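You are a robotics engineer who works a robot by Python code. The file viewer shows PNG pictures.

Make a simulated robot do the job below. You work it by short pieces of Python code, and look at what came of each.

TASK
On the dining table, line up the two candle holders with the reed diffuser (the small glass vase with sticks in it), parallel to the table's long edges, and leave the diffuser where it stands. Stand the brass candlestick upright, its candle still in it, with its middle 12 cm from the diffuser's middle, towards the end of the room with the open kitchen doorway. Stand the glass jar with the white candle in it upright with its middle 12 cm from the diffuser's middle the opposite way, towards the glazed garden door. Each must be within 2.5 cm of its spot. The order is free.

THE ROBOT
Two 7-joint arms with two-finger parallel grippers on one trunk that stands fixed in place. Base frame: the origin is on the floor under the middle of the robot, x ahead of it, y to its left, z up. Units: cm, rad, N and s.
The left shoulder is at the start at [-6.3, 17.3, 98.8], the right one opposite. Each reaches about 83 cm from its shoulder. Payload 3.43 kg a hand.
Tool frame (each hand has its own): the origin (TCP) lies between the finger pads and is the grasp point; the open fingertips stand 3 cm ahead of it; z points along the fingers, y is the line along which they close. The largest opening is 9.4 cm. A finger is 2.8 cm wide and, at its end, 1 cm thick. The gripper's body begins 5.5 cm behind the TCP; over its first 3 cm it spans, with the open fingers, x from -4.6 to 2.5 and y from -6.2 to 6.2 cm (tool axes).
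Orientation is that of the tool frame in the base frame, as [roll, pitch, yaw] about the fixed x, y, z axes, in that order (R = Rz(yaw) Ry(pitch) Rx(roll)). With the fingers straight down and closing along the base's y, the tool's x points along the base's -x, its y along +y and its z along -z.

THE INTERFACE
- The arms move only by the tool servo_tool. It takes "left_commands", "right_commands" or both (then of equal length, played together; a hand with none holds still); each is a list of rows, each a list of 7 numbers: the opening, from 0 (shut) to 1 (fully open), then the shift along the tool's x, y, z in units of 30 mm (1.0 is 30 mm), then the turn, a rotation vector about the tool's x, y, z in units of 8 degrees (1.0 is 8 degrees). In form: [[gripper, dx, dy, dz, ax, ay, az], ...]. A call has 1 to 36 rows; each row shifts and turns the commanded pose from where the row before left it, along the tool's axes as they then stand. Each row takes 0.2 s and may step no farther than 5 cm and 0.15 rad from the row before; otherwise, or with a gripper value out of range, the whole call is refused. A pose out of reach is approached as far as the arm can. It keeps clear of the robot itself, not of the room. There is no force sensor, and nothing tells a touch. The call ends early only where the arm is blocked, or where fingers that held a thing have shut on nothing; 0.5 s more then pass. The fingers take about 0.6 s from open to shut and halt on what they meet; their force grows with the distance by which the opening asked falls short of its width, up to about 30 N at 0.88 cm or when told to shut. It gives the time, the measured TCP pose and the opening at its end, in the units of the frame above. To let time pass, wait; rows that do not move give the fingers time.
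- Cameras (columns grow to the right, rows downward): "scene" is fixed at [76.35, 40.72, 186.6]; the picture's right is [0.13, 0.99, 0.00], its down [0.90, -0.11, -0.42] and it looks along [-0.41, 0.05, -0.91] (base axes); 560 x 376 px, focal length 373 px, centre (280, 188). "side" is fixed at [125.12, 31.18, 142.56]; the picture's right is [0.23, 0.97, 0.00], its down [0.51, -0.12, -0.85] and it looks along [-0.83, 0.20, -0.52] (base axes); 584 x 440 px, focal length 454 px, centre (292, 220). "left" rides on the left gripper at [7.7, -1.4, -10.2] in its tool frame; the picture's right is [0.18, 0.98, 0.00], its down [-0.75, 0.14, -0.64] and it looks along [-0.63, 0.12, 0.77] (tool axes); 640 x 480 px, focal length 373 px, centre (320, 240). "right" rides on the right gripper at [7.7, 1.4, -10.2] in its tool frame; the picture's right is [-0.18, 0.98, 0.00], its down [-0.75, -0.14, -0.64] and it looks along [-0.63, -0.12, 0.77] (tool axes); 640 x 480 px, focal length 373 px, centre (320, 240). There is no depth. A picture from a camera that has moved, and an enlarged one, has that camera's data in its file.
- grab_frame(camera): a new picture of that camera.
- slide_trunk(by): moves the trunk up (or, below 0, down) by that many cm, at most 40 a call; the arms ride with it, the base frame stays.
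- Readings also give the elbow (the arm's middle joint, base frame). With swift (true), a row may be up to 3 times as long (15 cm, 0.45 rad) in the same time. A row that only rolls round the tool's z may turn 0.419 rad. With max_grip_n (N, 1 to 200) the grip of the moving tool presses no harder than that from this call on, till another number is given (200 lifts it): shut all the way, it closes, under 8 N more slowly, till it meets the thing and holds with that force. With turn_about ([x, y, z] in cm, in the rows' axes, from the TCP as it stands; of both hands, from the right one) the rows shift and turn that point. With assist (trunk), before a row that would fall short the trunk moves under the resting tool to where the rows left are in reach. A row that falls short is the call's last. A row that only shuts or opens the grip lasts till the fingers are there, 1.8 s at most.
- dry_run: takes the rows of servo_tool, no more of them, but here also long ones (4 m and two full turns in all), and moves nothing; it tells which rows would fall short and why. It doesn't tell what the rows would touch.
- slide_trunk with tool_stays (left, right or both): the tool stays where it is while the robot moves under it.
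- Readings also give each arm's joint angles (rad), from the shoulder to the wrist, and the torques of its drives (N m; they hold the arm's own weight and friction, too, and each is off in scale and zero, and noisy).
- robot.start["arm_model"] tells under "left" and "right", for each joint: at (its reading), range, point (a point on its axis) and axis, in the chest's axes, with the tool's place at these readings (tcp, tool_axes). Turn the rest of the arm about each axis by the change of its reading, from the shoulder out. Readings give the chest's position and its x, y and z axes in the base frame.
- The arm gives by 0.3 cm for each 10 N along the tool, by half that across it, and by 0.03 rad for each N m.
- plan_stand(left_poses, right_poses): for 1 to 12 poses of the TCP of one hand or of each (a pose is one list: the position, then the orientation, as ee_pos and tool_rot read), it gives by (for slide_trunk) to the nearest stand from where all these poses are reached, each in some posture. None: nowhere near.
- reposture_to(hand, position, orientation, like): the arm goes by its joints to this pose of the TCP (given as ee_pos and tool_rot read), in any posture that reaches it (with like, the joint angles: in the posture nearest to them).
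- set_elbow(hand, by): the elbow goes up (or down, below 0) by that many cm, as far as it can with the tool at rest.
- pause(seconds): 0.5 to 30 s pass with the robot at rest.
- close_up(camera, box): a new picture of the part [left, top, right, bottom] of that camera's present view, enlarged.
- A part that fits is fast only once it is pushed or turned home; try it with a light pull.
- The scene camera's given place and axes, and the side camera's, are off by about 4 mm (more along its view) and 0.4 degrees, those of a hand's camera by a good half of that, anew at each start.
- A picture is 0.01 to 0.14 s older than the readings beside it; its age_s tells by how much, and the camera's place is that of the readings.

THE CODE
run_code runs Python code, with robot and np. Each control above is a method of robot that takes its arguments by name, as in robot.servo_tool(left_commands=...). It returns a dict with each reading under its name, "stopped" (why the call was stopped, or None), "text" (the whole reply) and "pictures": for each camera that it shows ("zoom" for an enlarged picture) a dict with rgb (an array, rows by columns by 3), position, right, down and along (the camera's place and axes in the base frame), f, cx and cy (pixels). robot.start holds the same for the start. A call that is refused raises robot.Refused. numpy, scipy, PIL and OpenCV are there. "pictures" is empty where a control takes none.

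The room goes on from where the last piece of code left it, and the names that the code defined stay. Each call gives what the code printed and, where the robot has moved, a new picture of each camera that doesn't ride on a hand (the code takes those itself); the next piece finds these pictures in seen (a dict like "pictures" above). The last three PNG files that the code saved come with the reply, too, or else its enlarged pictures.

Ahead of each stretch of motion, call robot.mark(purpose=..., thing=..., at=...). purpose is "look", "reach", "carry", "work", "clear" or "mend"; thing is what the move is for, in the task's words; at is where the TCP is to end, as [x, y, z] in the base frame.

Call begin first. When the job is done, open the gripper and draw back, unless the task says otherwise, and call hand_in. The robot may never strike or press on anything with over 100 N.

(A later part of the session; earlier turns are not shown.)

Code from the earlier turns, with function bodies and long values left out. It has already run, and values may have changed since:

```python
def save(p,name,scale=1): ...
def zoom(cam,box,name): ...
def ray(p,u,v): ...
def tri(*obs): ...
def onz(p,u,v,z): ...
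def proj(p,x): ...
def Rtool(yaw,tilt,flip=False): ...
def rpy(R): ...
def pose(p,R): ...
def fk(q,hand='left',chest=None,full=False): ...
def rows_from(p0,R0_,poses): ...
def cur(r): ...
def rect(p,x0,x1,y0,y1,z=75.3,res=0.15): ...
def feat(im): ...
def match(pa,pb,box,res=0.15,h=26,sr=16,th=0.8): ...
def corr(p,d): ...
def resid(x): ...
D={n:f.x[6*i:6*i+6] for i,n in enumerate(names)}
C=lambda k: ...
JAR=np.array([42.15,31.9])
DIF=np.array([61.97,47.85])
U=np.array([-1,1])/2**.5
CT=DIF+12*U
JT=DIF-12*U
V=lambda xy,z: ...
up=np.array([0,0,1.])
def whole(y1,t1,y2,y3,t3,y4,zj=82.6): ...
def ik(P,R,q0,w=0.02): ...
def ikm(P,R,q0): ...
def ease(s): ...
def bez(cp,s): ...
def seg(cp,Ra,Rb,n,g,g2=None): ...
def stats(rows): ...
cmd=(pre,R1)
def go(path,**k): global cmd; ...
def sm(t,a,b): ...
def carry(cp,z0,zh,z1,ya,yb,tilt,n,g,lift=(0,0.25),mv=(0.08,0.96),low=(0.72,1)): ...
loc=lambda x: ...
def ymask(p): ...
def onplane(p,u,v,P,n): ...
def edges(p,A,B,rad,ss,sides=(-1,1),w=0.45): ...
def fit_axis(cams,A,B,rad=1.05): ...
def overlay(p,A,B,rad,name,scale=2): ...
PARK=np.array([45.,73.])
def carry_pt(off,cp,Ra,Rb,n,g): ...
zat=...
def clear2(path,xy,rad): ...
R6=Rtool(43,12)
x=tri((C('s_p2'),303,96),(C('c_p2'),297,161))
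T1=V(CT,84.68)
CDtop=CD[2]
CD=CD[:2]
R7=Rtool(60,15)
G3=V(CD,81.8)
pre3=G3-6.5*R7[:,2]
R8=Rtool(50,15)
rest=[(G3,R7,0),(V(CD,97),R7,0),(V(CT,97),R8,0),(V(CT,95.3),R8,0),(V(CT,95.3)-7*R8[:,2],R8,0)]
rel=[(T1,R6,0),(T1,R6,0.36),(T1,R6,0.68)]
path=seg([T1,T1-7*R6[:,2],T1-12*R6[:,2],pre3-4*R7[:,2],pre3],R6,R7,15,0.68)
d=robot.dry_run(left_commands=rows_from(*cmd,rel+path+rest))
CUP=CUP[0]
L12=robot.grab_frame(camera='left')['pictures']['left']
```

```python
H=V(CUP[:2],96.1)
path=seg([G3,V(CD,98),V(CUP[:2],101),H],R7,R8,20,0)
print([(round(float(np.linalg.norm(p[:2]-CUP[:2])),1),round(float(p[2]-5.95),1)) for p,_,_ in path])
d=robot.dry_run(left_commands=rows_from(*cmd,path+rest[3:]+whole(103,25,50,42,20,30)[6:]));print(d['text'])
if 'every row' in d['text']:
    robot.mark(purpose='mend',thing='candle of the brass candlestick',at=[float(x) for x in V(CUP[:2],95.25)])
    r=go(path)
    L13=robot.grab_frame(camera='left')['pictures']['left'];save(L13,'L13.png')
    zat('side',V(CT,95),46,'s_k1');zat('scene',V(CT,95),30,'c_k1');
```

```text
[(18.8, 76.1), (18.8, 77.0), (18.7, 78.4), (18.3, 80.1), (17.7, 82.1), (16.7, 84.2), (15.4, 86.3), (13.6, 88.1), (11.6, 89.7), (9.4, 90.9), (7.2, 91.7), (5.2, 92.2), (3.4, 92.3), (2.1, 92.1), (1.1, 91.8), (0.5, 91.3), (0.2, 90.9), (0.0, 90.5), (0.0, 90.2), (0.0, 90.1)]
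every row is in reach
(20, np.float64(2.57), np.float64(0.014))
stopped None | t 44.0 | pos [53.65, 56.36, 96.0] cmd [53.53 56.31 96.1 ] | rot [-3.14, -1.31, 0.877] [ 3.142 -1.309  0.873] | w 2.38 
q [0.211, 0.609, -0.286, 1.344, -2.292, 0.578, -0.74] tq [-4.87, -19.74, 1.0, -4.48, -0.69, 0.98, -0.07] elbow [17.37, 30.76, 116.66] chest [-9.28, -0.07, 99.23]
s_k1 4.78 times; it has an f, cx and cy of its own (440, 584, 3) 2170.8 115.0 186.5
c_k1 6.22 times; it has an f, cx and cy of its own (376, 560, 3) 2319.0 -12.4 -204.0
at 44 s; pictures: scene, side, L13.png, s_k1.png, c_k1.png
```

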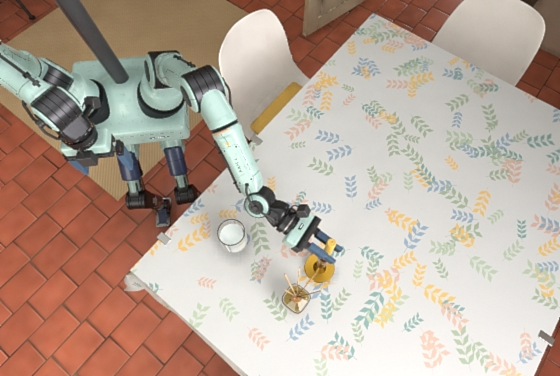

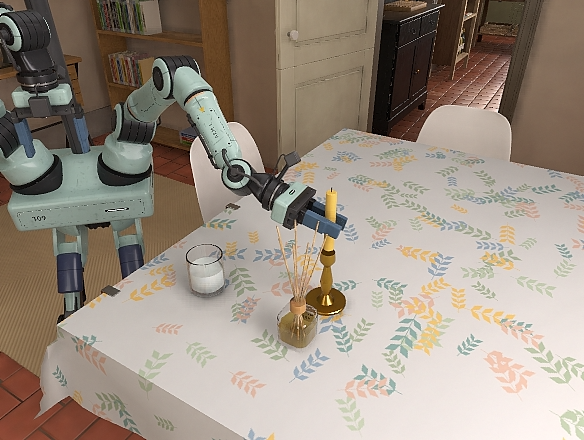

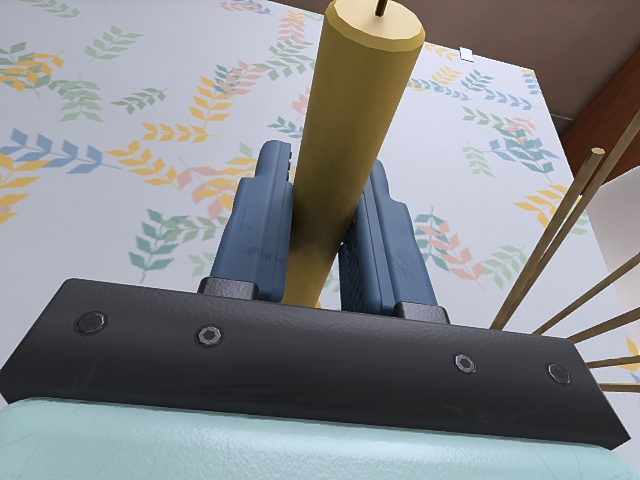

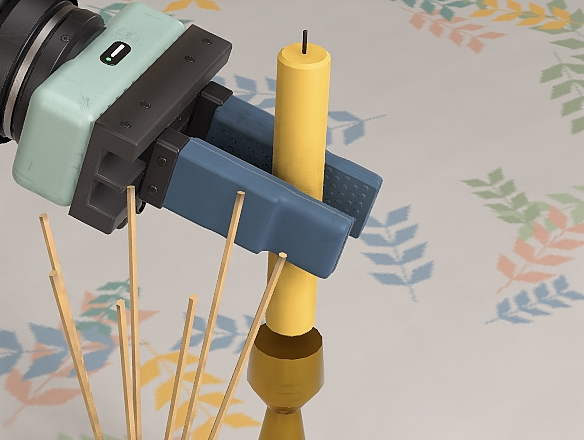

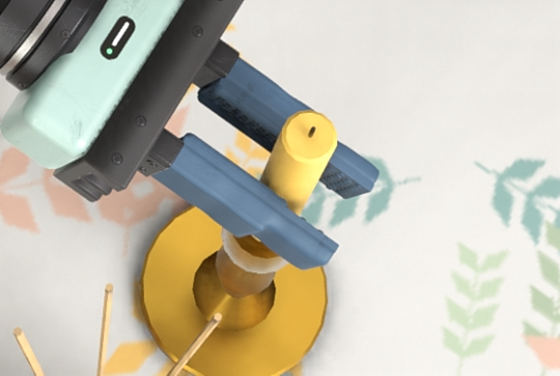

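```python
wb=tri((C('s_k1'),304,53),(C('c_k1'),310.5,135));print(wb,wb[0]-CUP)
zb=wb[0][2]-12.85
print('foot',onz(C('s_k1'),290.5,320,zb),'cup now',onz(C('s_k1'),288,338.5,CUP[2]),proj(C('s_k1'),CUP))
zat('side',V(CT,90),18,'s_k1b')
overlay(C('s_k1b'),CUP,V(wb[0][:2],zb),(1.48,1.03),'o1.png');overlay(C('c_k1'),CUP,wb[0],(1.48,1.0),'o2.png')
```

```text
(array([ 53.59,  56.36, 102.99]), [0.02, 0.02]) [ 0.06  0.05 13.7 ]
foot [53.38539593 56.44436864 90.14      ] cup now [53.51150818 56.33233702 89.29      ] [287.60988034 338.75450701]
s_k1b 12.17 times; it has an f, cx and cy of its own (440, 584, 3) 5522.3 -146.0 -120.7
at 44 s; pictures: s_k1b.png, o1.png, o2.png
```

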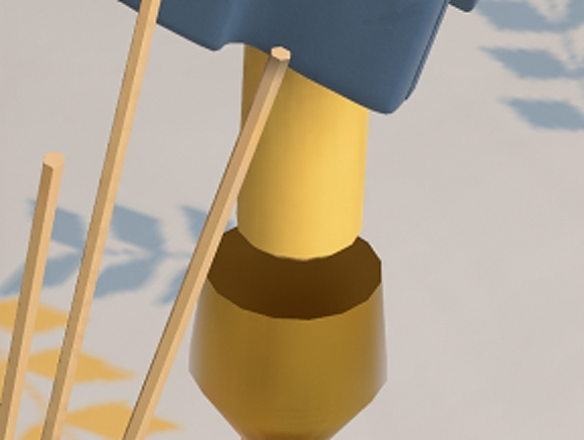

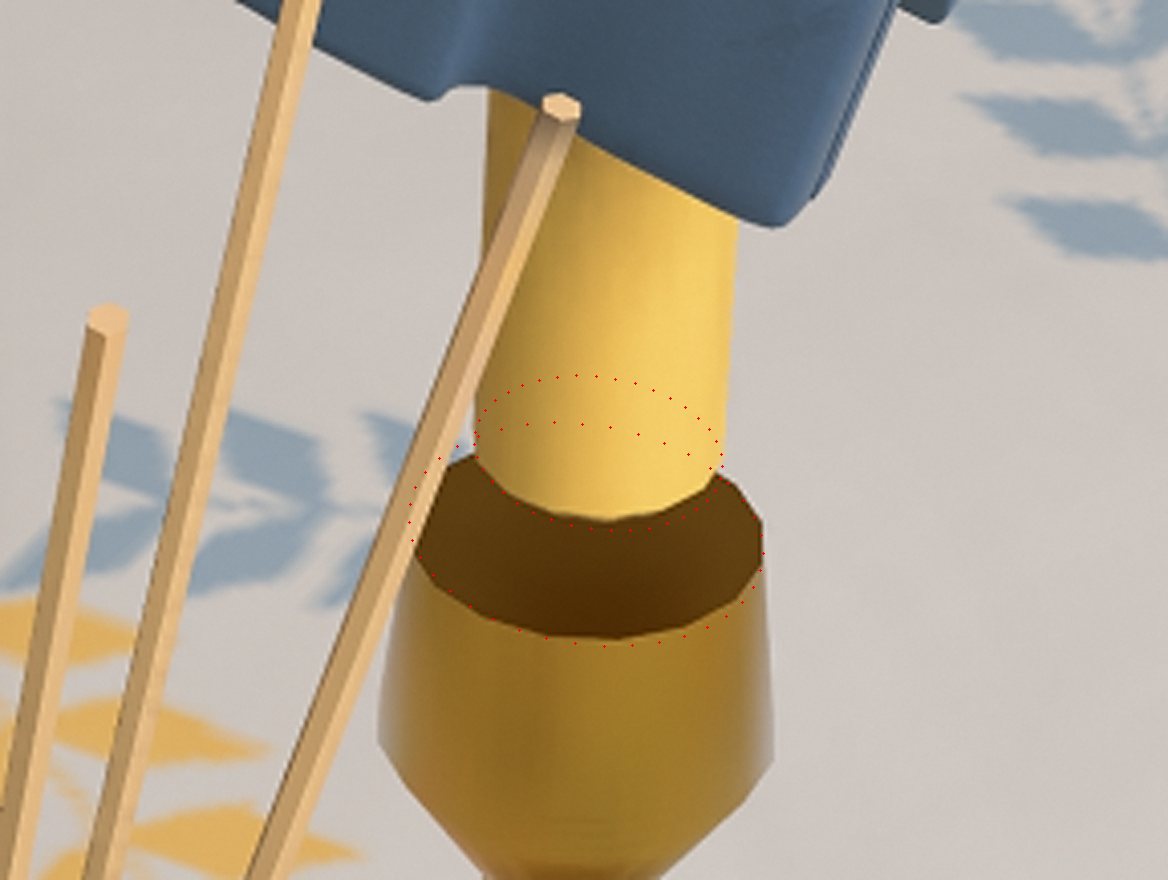

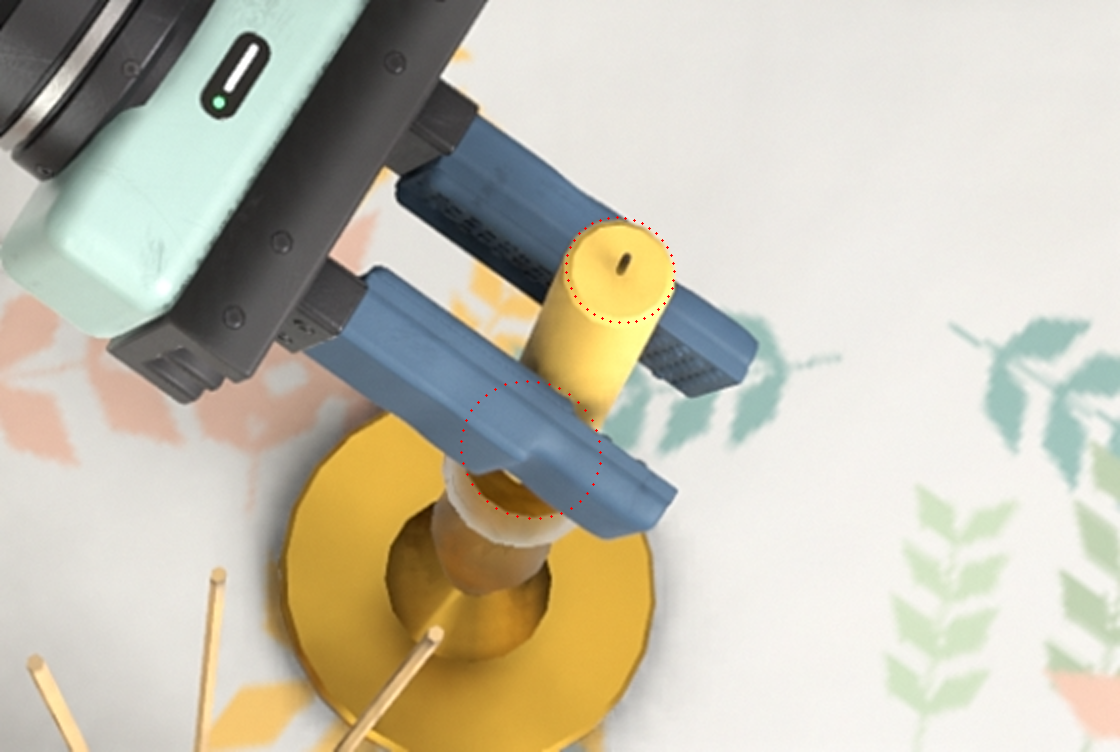

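```python
H2=H+np.array([0,-0.04,-0.85])
r=go(seg([H,H2],R8,R8,4,0))
zat('side',V(CT,95),46,'s_k2');zat('scene',V(CT,95),30,'c_k2');zat('side',V(CT,90),18,'s_k2b');
```

```text
(4, np.float64(0.3), np.float64(0.0))
stopped None | t 45.4 | pos [53.44, 56.32, 95.29] cmd [53.53 56.27 95.25] | rot [3.141, -1.311, 0.871] [ 3.142 -1.309  0.873] | w 2.38 
q [0.22, 0.618, -0.279, 1.353, -2.328, 0.585, -0.703] tq [-4.51, -18.75, 1.98, -3.59, -0.7, 0.52, -0.11] elbow [17.59, 30.97, 116.09] chest [-9.3, -0.08, 99.23]
s_k2 4.78 times; it has an f, cx and cy of its own (440, 584, 3) 2170.8 115.0 186.5
c_k2 6.22 times; it has an f, cx and cy of its own (376, 560, 3) 2319.0 -12.4 -204.0
s_k2b 12.17 times; it has an f, cx and cy of its own (440, 584, 3) 5522.3 -146.0 -120.7
at 45 s; pictures: scene, side, s_k2.png, c_k2.png, s_k2b.png
```

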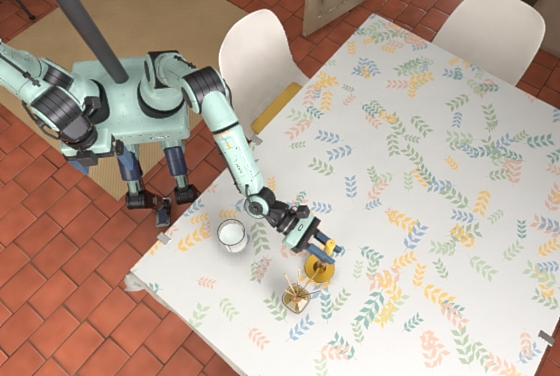

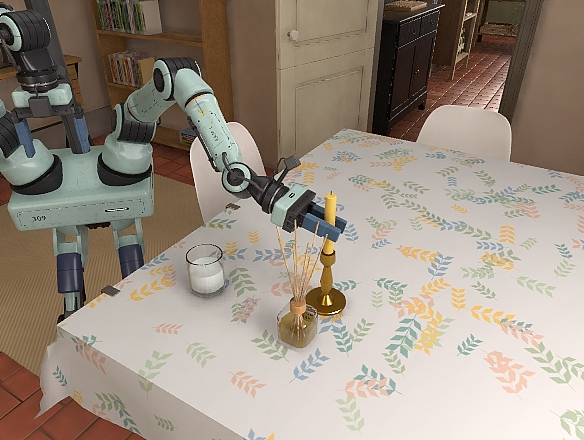

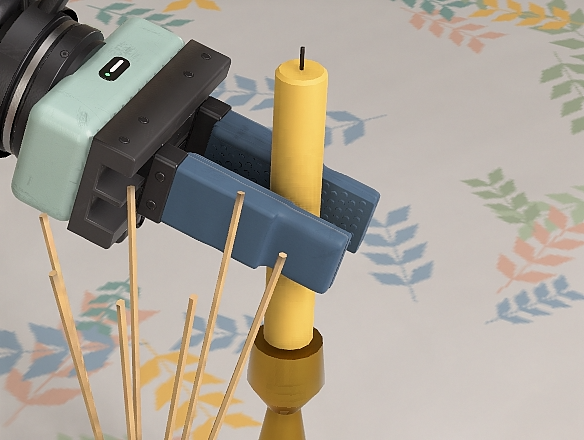

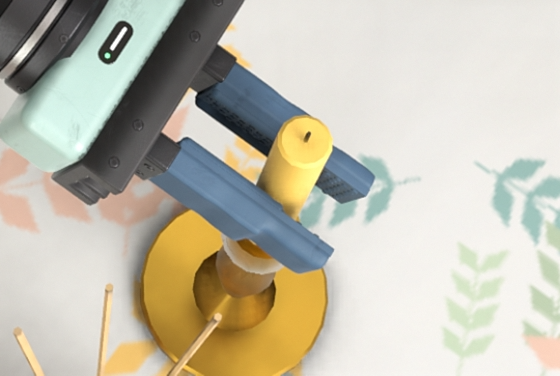

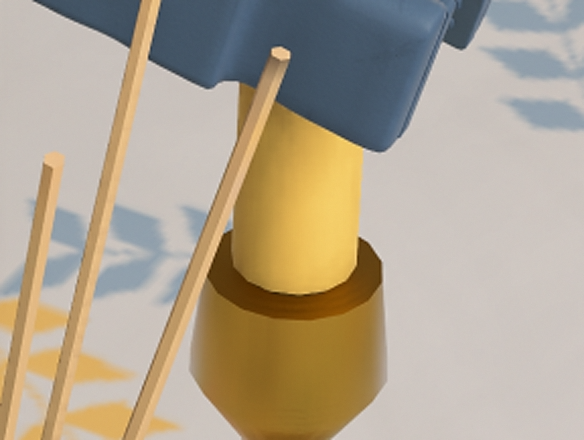

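```python
robot.mark(purpose='clear',thing='brass candlestick with its candle',at=[float(x) for x in H2-7*R8[:,2]])
r=go([(H2,R8,0.29),(H2,R8,0.38),(H2,R8,0.52),(H2,R8,0.66)])
L14=robot.grab_frame(camera='left')['pictures']['left'];save(L14,'L14.png')
zat('side',V(CT,95),46,'s_k3');zat('scene',V(CT,95),30,'c_k3');
```

```text
(4, np.float64(0.0), np.float64(0.0))
stopped None | t 46.3 | pos [53.66, 56.42, 95.14] cmd [53.53 56.27 95.25] | rot [-3.141, -1.31, 0.872] [ 3.142 -1.309  0.873] | w 6.17 
q [0.222, 0.623, -0.279, 1.351, -2.328, 0.585, -0.702] tq [-4.81, -20.75, 1.08, -4.08, -0.8, 1.07, -0.02] elbow [17.34, 31.14, 116.04] chest [-9.28, -0.07, 99.23]
s_k3 4.78 times; it has an f, cx and cy of its own (440, 584, 3) 2170.8 115.0 186.5
c_k3 6.22 times; it has an f, cx and cy of its own (376, 560, 3) 2319.0 -12.4 -204.0
at 46 s; pictures: scene, side, L14.png, s_k3.png, c_k3.png
```

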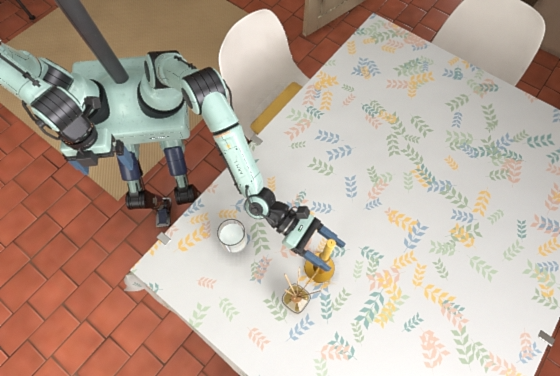

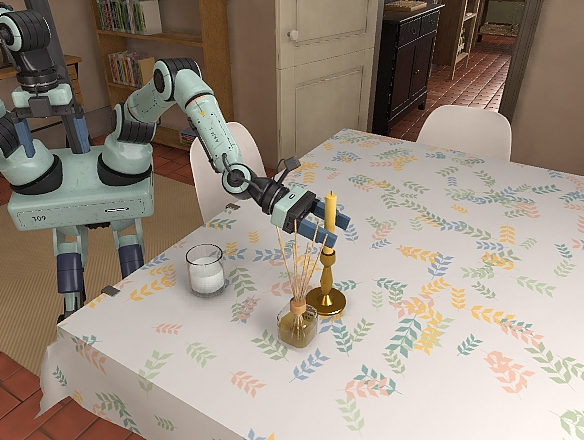

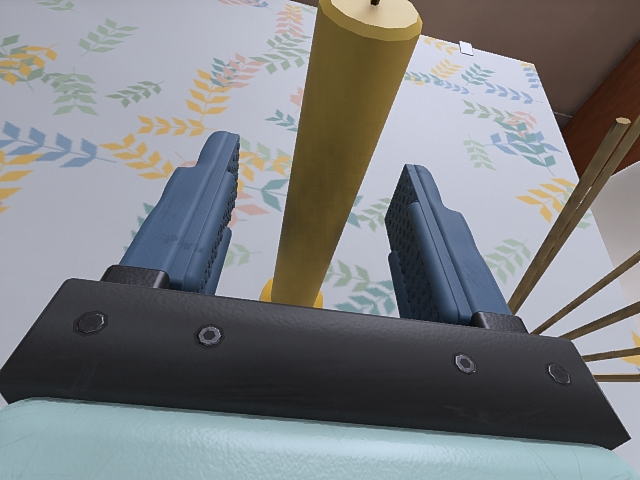

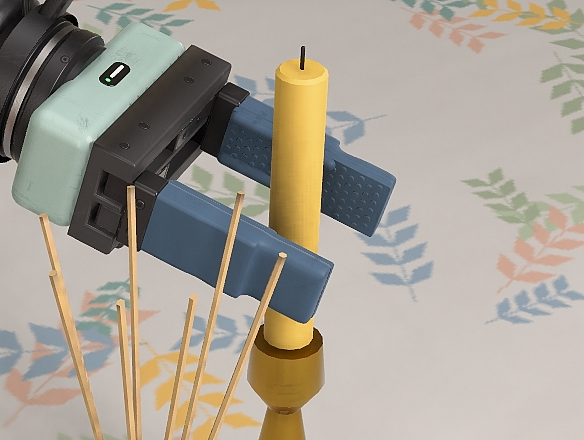

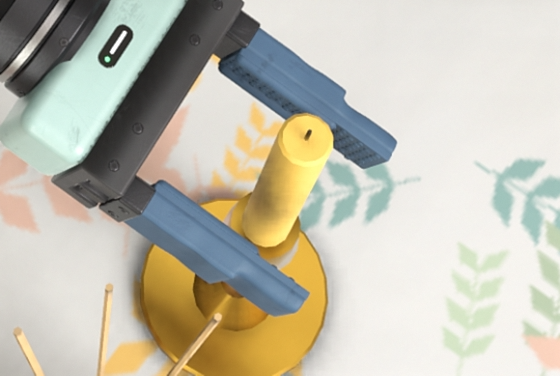

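```python
STK=[tri((C('s_dif'),*a),(C('c_dif'),*b))[0] for a,b in [((210,47),(181,96)),((264,30),(268,53)),((331,34),(372,84)),((356,72),(399,195)),((302,98),(309,241)),((257,101),(240,242)),((216,84),(181,190))]]
def cyl(xy,rad,z0,z1): return np.array([[xy[0]+rad*np.cos(t),xy[1]+rad*np.sin(t),z] for t in np.linspace(0,6.283,48) for z in np.arange(z0,z1+.01,0.5)])
OB={'sticks':np.array([V(DIF,84)+(s-V(DIF,84))*t for s in STK for t in np.linspace(0,1,25)]),
    'vase':np.r_[np.array([[DIF[0]+(3.75+.35*np.cos(4*t))*np.cos(t),DIF[1]+(3.75+.35*np.cos(4*t))*np.sin(t),z] for t in np.linspace(0,6.283,64) for z in np.arange(76,83.1,.5)]),cyl(DIF,1.7,83,85.5)],
    'candle':np.r_[cyl(CUP,1.05,89.3,103.3),cyl(CUP,1.7,76,89.3)],'jar':cyl(JAR,4.03,75.8,84.8),
    'rhand':np.array([[29.1+a,5.5+b,z] for a in(-1.5,1.5) for b in(-6.2,6.2) for z in np.arange(105.5,120)])}
def hand_boxes(g):
    w=g*4.7;B=[((-2.5,-5.3,-12.5),(2.5,5.3,-5.5)),((-4.6,-1.7,-10),(-2,1.7,-6)),((-4,-4,-17),(4,4,-12)),((-4.5,-5,-25),(4.5,5,-17)),((3,-3.3,-13.5),(10.5,0.5,-9))]
    for s in(-1,1):
        for lo,hi in(((-1.4,w,0.3),(1.4,w+1,3.05)),((-1.5,w-.18,-7),(1.5,w+1.55,0.4))):
            a=np.array(lo)*[1,s,1];b=np.array(hi)*[1,s,1];B.append((np.minimum(a,b),np.maximum(a,b)))
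    return B
def clr(path,keys):
    out={}
    for k in keys:
        m=99
        for p,R,g in path:
            Q=(OB[k]-p)@R
            for lo,hi in hand_boxes(g): m=min(m,np.linalg.norm(np.maximum(0,np.maximum(np.array(lo)-Q,Q-np.array(hi))),axis=1).min())
        out[k]=round(float(m),2)
    return out
TJ=17
for y3,y4 in ((42,30),(45,34),(45,38),(38,30),(50,34)):
    R9=Rtool(y3,TJ);R10=Rtool(y4,TJ);f9=Rtool(y3,0)[:,2];f10=Rtool(y4,0)[:,2]
    G4=V(JAR,82)+0.15*f9;T4=V(JT,82)+0.15*f10;pre4=G4-6.5*R9[:,2]+1*up
    pa=seg([H2,H2-8*R8[:,2],H2-18*Rtool(50,0)[:,2],pre4-2*f9+8*up,pre4],R8,R9,18,0.66,1)
    pb=seg([pre4,G4],R9,R9,7,1)
    pc=carry([G4[:2],[58,28],T4[:2]],82,84,82,y3,y4,TJ,22,0.89)
    pd=seg([T4,T4-14*R10[:,2]+2*up],R10,R10,9,1)
    print(y3,y4,clr(pa,OB),clr(pb,['jar']),clr(pc,['vase','sticks']),clr(pd,['vase','sticks']))
    print(robot.dry_run(left_commands=rows_from(*cmd,pa[1::2]+pb[::3]+pc[1::2]+pd[::2]))['text'])
```

```text
42 30 {'sticks': 3.46, 'vase': 9.96, 'candle': 1.86, 'jar': 1.49, 'rhand': 3.41} {'jar': 0.49} {'vase': 2.07, 'sticks': 5.59} {'vase': 1.55, 'sticks': 5.01}
every row is in reach
45 34 {'sticks': 3.46, 'vase': 9.96, 'candle': 1.86, 'jar': 1.48, 'rhand': 2.84} {'jar': 0.49} {'vase': 2.33, 'sticks': 5.82} {'vase': 1.82, 'sticks': 5.25}
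every row is in reach
45 38 {'sticks': 3.46, 'vase': 9.96, 'candle': 1.86, 'jar': 1.48, 'rhand': 2.84} {'jar': 0.49} {'vase': 2.56, 'sticks': 5.99} {'vase': 2.04, 'sticks': 5.46}
left hand would fall short: row 22, 23, 24 (row 22: the arm is stretched; short by 0.7 cm and 0.0 rad; another posture of the arm reaches the last pose; with assist the robot looks for a place from which the rows are in reach)
38 30 {'sticks': 3.46, 'vase': 9.96, 'candle': 1.86, 'jar': 1.48, 'rhand': 4.47} {'jar': 0.49} {'vase': 2.07, 'sticks': 5.59} {'vase': 1.55, 'sticks': 5.01}
every row is in reach
50 34 {'sticks': 3.46, 'vase': 9.96, 'candle': 1.86, 'jar': 1.49, 'rhand': 2.58} {'jar': 0.49} {'vase': 2.33, 'sticks': 5.83} {'vase': 1.82, 'sticks': 5.25}
every row is in reach
at 46 s; pictures: scene, side
```

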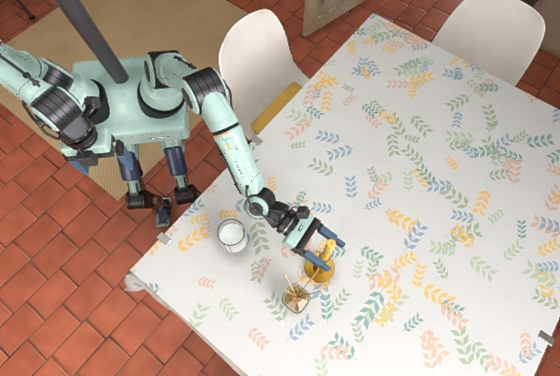

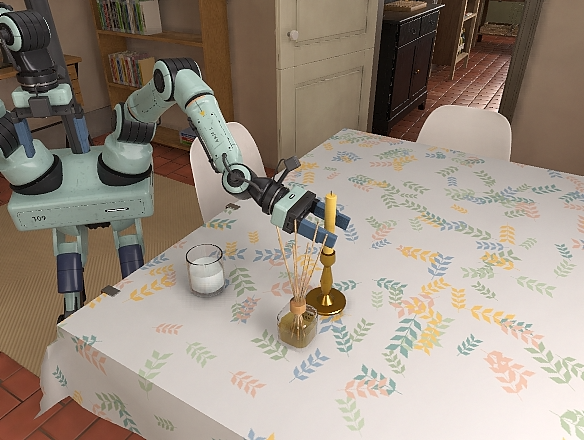

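```python
y3,y4=40,31
R9=Rtool(y3,TJ);R10=Rtool(y4,TJ);f9=Rtool(y3,0)[:,2];f10=Rtool(y4,0)[:,2]
G4=V(JAR,82)+0.15*f9;T4=V(JT,82)+0.15*f10;pre4=G4-6.8*R9[:,2]+1*up
pa=seg([H2,H2-8*R8[:,2],H2-18*Rtool(50,0)[:,2]+1*up,pre4-3*f9+9*up,pre4],R8,R9,20,0.66,1)
pb=seg([pre4,G4],R9,R9,7,1)
pc=carry([G4[:2],[58,28],T4[:2]],82,84,82,y3,y4,TJ,22,0.89)
pd=seg([T4,T4-14*R10[:,2]+2*up],R10,R10,9,1)
c=clr(pa,OB);print(c)
d=robot.dry_run(left_commands=rows_from(*cmd,pa[1::2]+pb[::3]+pc[1::2]+pd[::2]));print(d['text'])
if 'every row' in d['text'] and min(c.values())>1.4:
    robot.mark(purpose='reach',thing='glass jar with the white candle',at=[float(x) for x in G4])
    r=go(pa)
    L15=robot.grab_frame(camera='left')['pictures']['left']
    overlay(corr(L15,D['left']),V(JAR,75.9),V(JAR,84.75),(4.0,4.02),'o1.png')
    zat('scene',V(JAR,83)-2*f9,34,'c_j1');zat('side',V(JAR,83)-2*f9,42,'s_j1');
```

```text
{'sticks': 3.46, 'vase': 9.95, 'candle': 1.86, 'jar': 1.64, 'rhand': 3.45}
every row is in reach
(20, np.float64(3.52), np.float64(0.014))
stopped None | t 50.6 | pos [37.28, 27.92, 85.02] cmd [37.28 27.82 84.99] | rot [-3.135, -1.275, 0.692] [ 3.142 -1.274  0.698] | w 9.38 
q [-0.077, 0.585, -0.054, 2.381, -2.409, 1.464, -0.269] tq [-3.98, -13.21, 2.24, -1.06, -0.62, 1.24, -0.01] elbow [17.99, 24.63, 119.26] chest [-9.29, -0.07, 99.18]
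c_j1 5.53 times; it has an f, cx and cy of its own (376, 560, 3) 2060.8 575.8 -38.7
s_j1 5.21 times; it has an f, cx and cy of its own (440, 584, 3) 2366.7 782.1 27.1
at 51 s; pictures: scene, side, o1.png, c_j1.png, s_j1.png
```

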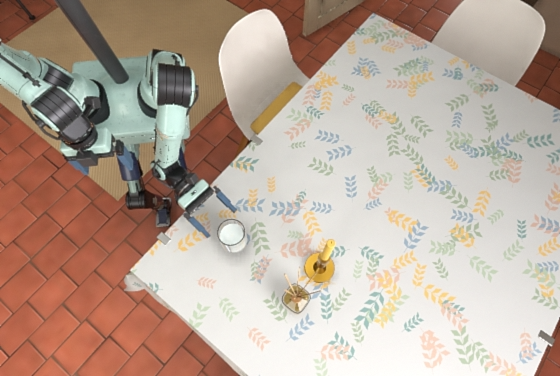

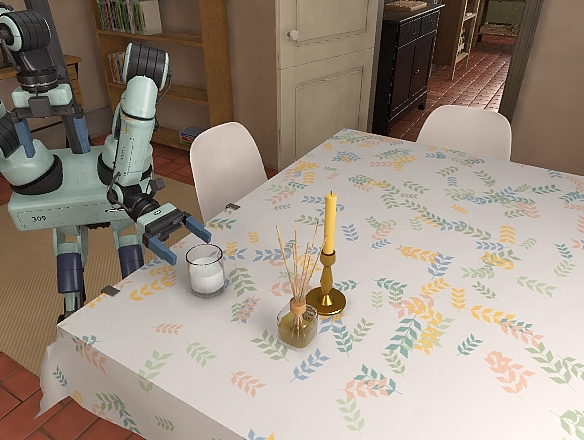

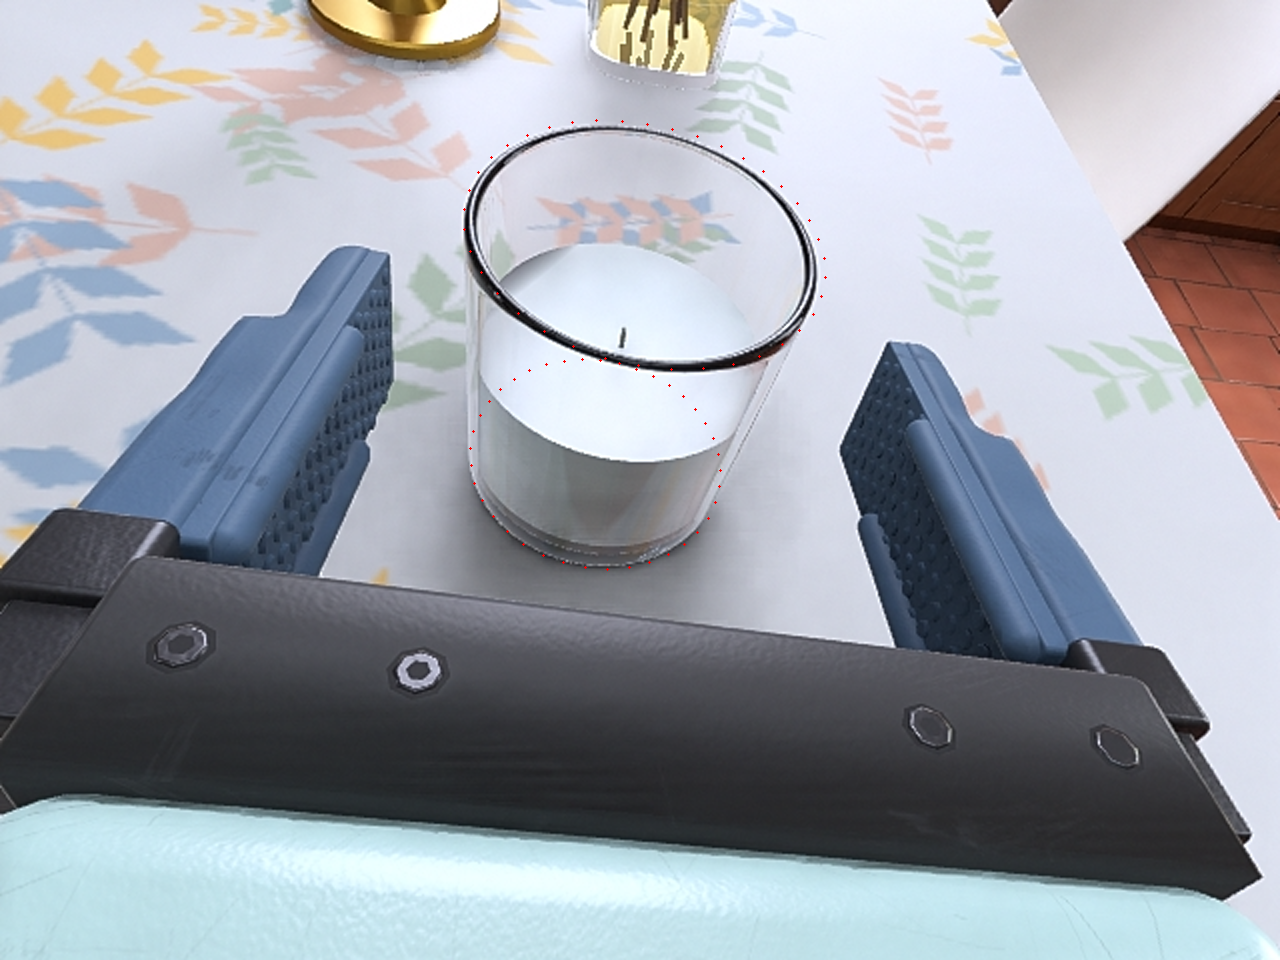

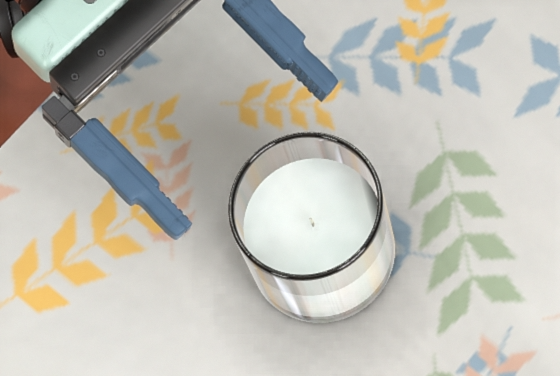

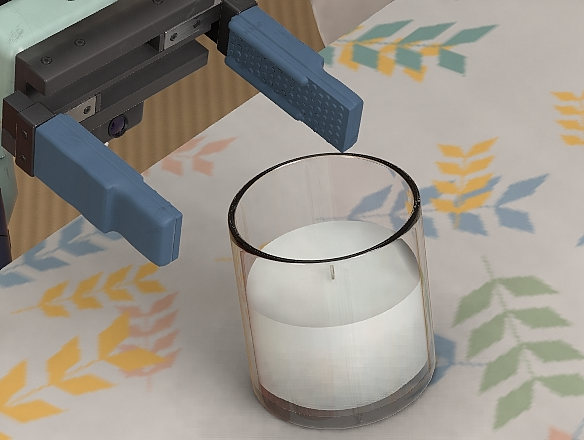

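```python
r=go(pb+[(G4,R9,0)])
L16=robot.grab_frame(camera='left')['pictures']['left'];save(L16,'L16.png')
zat('scene',V(JAR,83)-2*f9,34,'c_j2');zat('side',V(JAR,83)-2*f9,42,'s_j2');
```

```text
(8, np.float64(1.59), np.float64(0.0))
stopped None | t 53.3 | pos [42.29, 32.19, 82.09] cmd [42.26 32.   82.  ] | rot [-3.131, -1.274, 0.692] [ 3.142 -1.274  0.698] | w 8.34 
q [0.01, 0.677, -0.115, 2.168, -2.524, 1.33, -0.286] tq [-6.02, -14.59, 3.09, -1.19, -0.67, 0.96, -0.11] elbow [19.8, 25.69, 116.55] chest [-9.3, -0.05, 99.18]
c_j2 5.53 times; it has an f, cx and cy of its own (376, 560, 3) 2060.8 575.8 -38.7
s_j2 5.21 times; it has an f, cx and cy of its own (440, 584, 3) 2366.7 782.1 27.1
at 53 s; pictures: scene, side, L16.png, c_j2.png, s_j2.png
```

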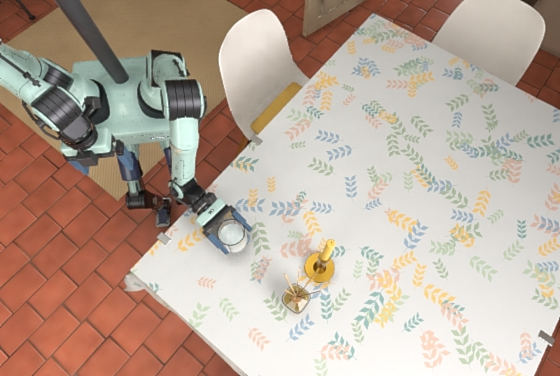

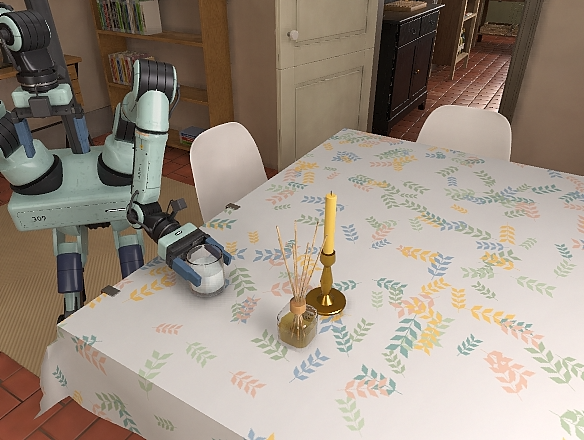

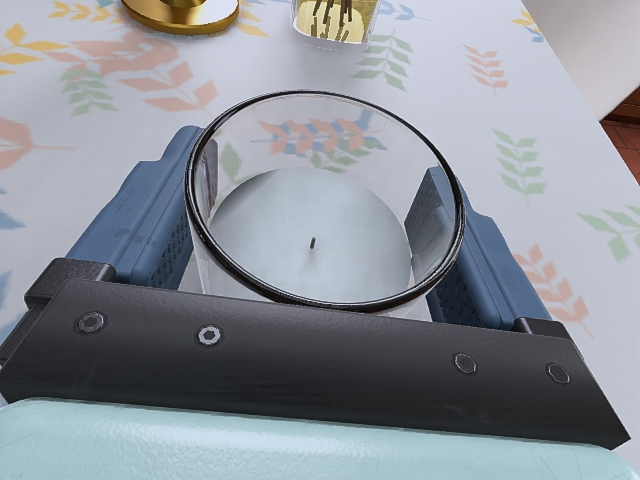

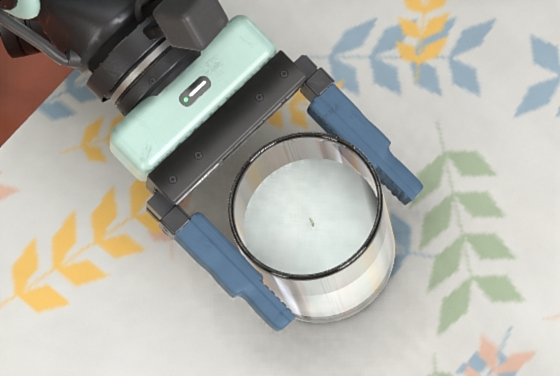

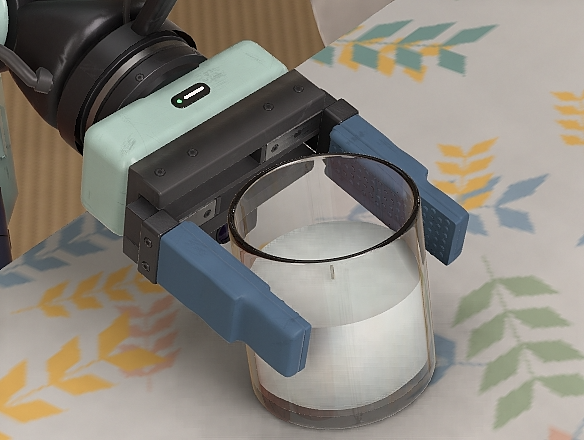

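```python
pc=carry([G4[:2],[58,28],T4[:2]],82,83.8,83.2,y3,y4,TJ,22,0,lift=(0,0.2),mv=(0.1,1),low=(0.75,1))
print(clr([(p,R,0.89) for p,R,_ in pc],['vase','sticks','candle']))
d=robot.dry_run(left_commands=rows_from(*cmd,pc+[(T4,R10,0)]+pd));print(d['text'])
if 'every row' in d['text']:
    robot.mark(purpose='carry',thing='glass jar with the white candle',at=[float(x) for x in T4])
    r=go(pc)
    L17=robot.grab_frame(camera='left')['pictures']['left'];save(L17,'L17.png')
    zat('scene',V((JT+DIF)/2,83),45,'c_j3');zat('side',V(JT,81),55,'s_j3');
```

```text
{'vase': 2.14, 'sticks': 5.45, 'candle': 15.81}
every row is in reach
(22, np.float64(2.32), np.float64(0.012))
stopped None | t 58.4 | pos [70.67, 39.52, 83.02] cmd [70.58 39.44 83.2 ] | rot [-3.139, -1.273, 0.542] [ 3.142 -1.274  0.541] | w 8.34 
q [0.159, 1.293, -0.113, 0.447, -1.937, 0.386, -1.288] tq [-7.76, -26.82, 1.27, -6.04, -0.98, 0.54, -0.09] elbow [25.2, 24.23, 96.92] chest [-9.27, -0.06, 99.18]
c_j3 4.18 times; it has an f, cx and cy of its own (376, 560, 3) 1557.1 271.6 -342.6
s_j3 4.00 times; it has an f, cx and cy of its own (440, 584, 3) 1815.5 412.0 -336.0
at 58 s; pictures: scene, side, L17.png, c_j3.png, s_j3.png
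```

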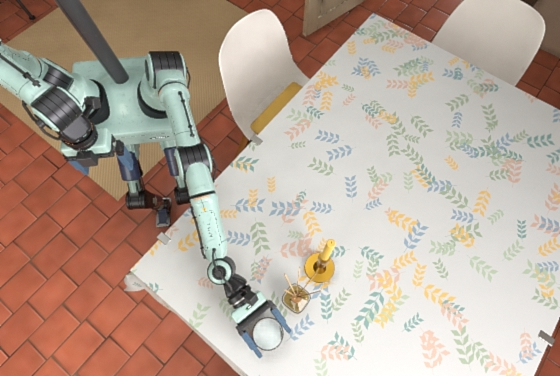

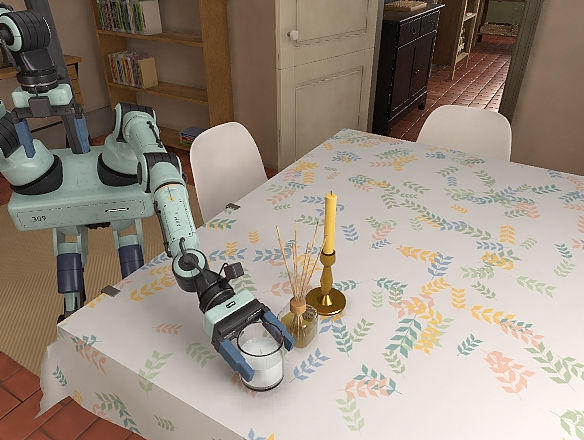

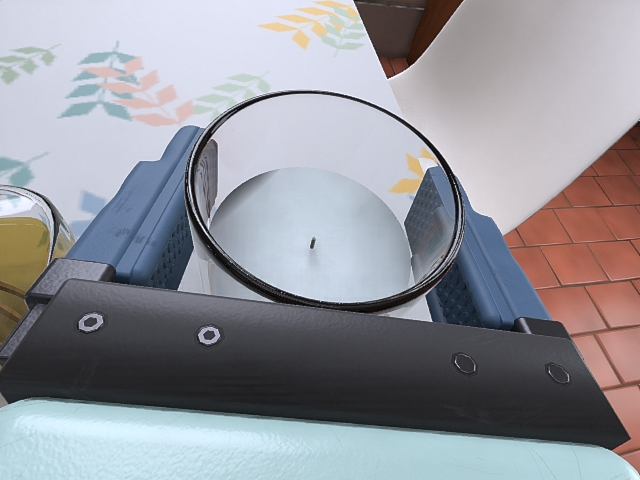

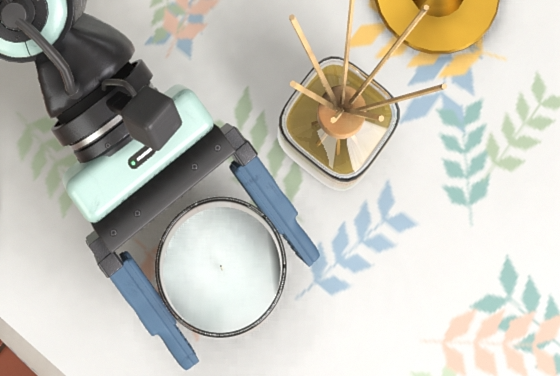

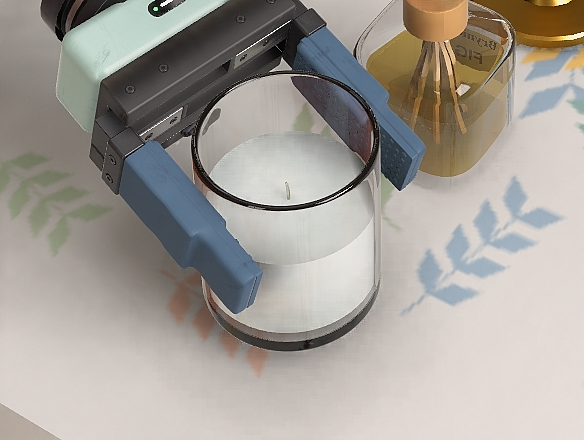

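```python
x=tri((C('s_j3'),286,140.5),(C('c_j3'),221,267));print('rim',x,x[0][:2]-JT,'dif',tri((C('s_dif'),271,268),(C('c_j3'),342,109)))
if np.linalg.norm(x[0][:2]-JT)<0.5 and 85.5<x[0][2]<86.2:
    T5=V(T4[:2],82.05)
    r=go(seg([cmd[0],T5],R10,R10,4,0)+[(T5,R10,0),(T5,R10,1)])
    L18=robot.grab_frame(camera='left')['pictures']['left'];save(L18,'L18.png')
    zat('scene',V((JT+DIF)/2,83),45,'c_j4');zat('side',V(JT,81),55,'s_j4');
```

```text
rim (array([70.29, 39.24, 85.78]), [0.0, 0.0]) [-0.16528137 -0.12471863] dif (array([61.98, 47.85, 85.16]), [0.0, 0.0])
(6, np.float64(0.41), np.float64(0.0))
stopped None | t 59.9 | pos [70.53, 39.61, 82.02] cmd [70.58 39.44 82.05] | rot [3.141, -1.275, 0.545] [ 3.142 -1.274  0.541] | w 9.4 
q [0.175, 1.356, -0.093, 0.351, -1.881, 0.374, -1.37] tq [-7.09, -23.2, 1.29, -4.8, -0.63, 0.23, -0.11] elbow [24.9, 24.21, 95.05] chest [-9.29, -0.06, 99.18]
c_j4 4.18 times; it has an f, cx and cy of its own (376, 560, 3) 1557.1 271.6 -342.6
s_j4 4.00 times; it has an f, cx and cy of its own (440, 584, 3) 1815.5 412.0 -336.0
at 60 s; pictures: scene, side, L18.png, c_j4.png, s_j4.png
```

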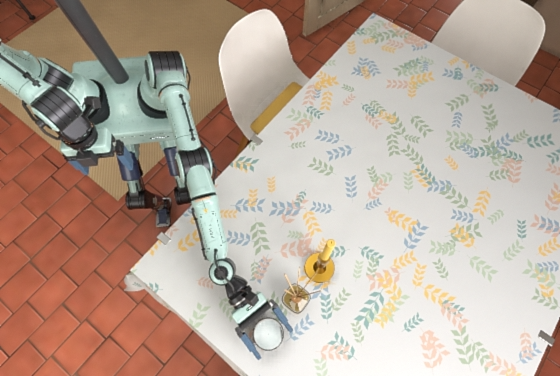

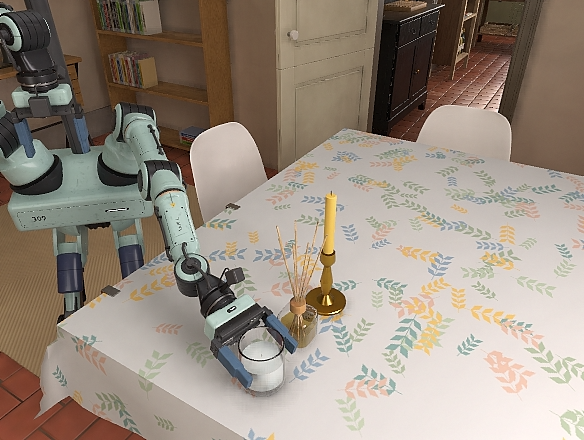

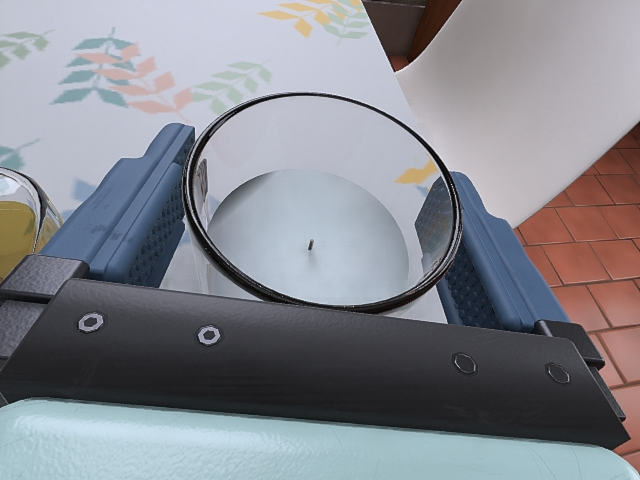

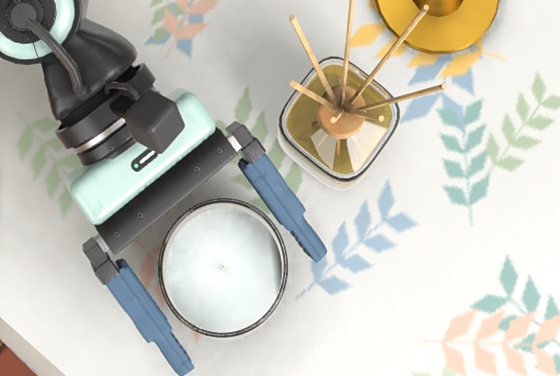

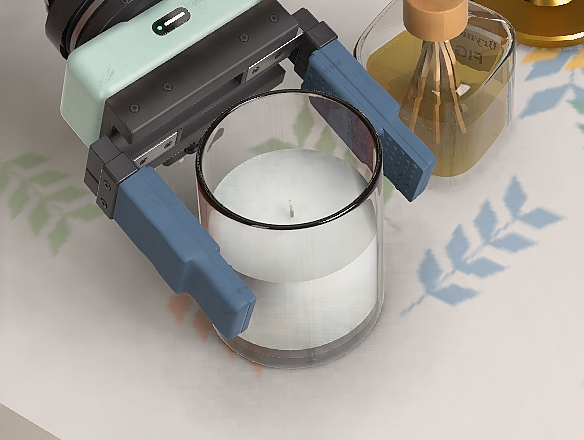

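```python
E=T5-19*f10+10*up
pd=seg([T5,T5-3*R10[:,2],T5-9*R10[:,2]+1*up,E],R10,R10,13,1)
OB['jar']=cyl(T5[:2]-0.15*f10[:2],4.03,75.8,84.8);c=clr(pd,OB);print(c)
d=robot.dry_run(left_commands=rows_from(*cmd,pd));print(d['text'])
if 'every row' in d['text']:
    robot.mark(purpose='clear',thing='glass jar with the white candle',at=[float(x) for x in E])
    r=go(pd)
    zat('scene',V(DIF,86),66,'c_f');zat('side',V(DIF,87),112,'s_f');
```

```text
{'sticks': 5.09, 'vase': 1.62, 'candle': 15.29, 'jar': 0.49, 'rhand': 7.2}
every row is in reach
(13, np.float64(2.95), np.float64(0.0))
stopped None | t 63.0 | pos [54.35, 29.61, 92.09] cmd [54.3  29.66 92.05] | rot [3.139, -1.274, 0.545] [ 3.142 -1.274  0.541] | w 9.4 
q [-0.101, 0.569, -0.134, 1.813, -2.443, 0.915, -0.62] tq [-5.52, -17.34, 2.62, -3.66, -0.7, 0.87, -0.15] elbow [17.37, 24.29, 119.85] chest [-9.29, 0.02, 99.33]
c_f 2.84 times; it has an f, cx and cy of its own (376, 560, 3) 1059.5 233.1 -116.2
s_f 1.96 times; it has an f, cx and cy of its own (440, 584, 3) 891.6 281.2 76.6
at 63 s; pictures: scene, side, c_f.png, s_f.png
```

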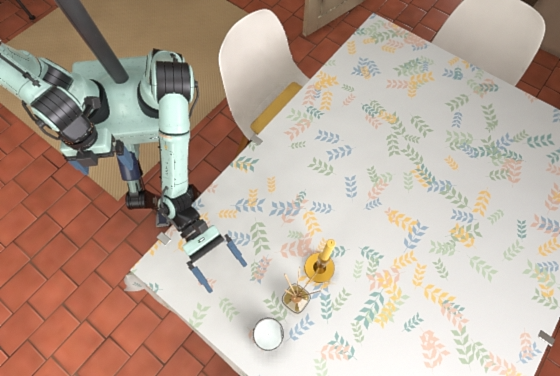

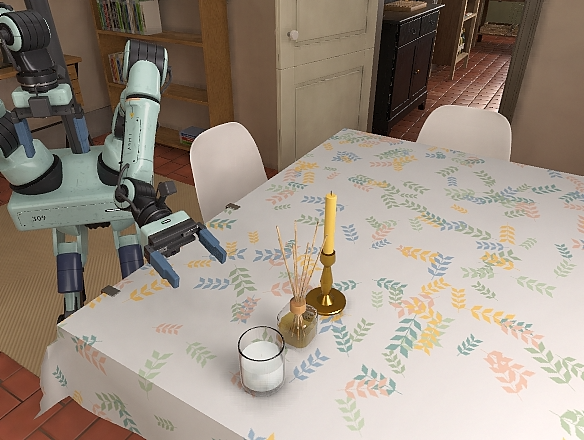

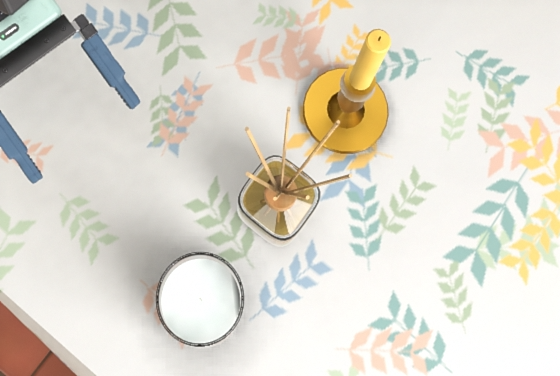

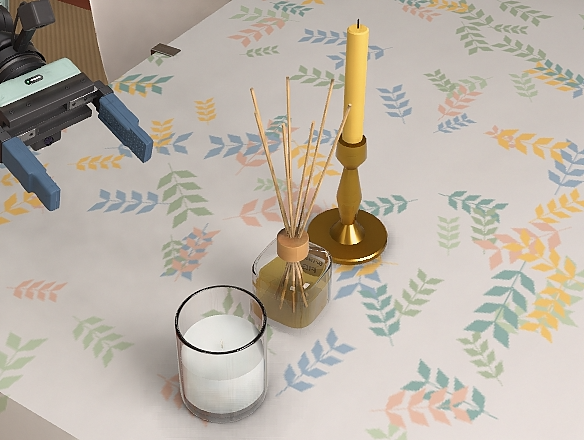

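```python
dd=tri((C('s_f'),293,237),(C('c_f'),281,191))[0];print('diffuser',dd,'moved',dd[:2]-DIF)
for n,a,b in (('jar rim',(221,320),(200,299)),('cs base',(347.5,234.5),(345.5,110)),('candle top',(358,28),(378.5,40.5))):
    x,e=tri((C('s_f'),*a),(C('c_f'),*b));v=x[:2]-dd[:2];print(n,x,e,'along',round(v@U,2),'across',round(v@[U[1],-U[0]],2))
```

```text
diffuser [61.97 47.88 85.07] moved [0.   0.03]
jar rim [70.28 39.34 84.61] [0.01, 0.01] along -11.91 across -0.16
cs base [53.49 56.34 76.33] [0.03, 0.03] along 11.98 across -0.01
candle top [ 53.54  56.3  102.29] [0.0, 0.0] along 11.91 across -0.01
at 63 s; pictures: none, as the robot has not moved
```

Request:
hand_in()

```text
Handed in.
```

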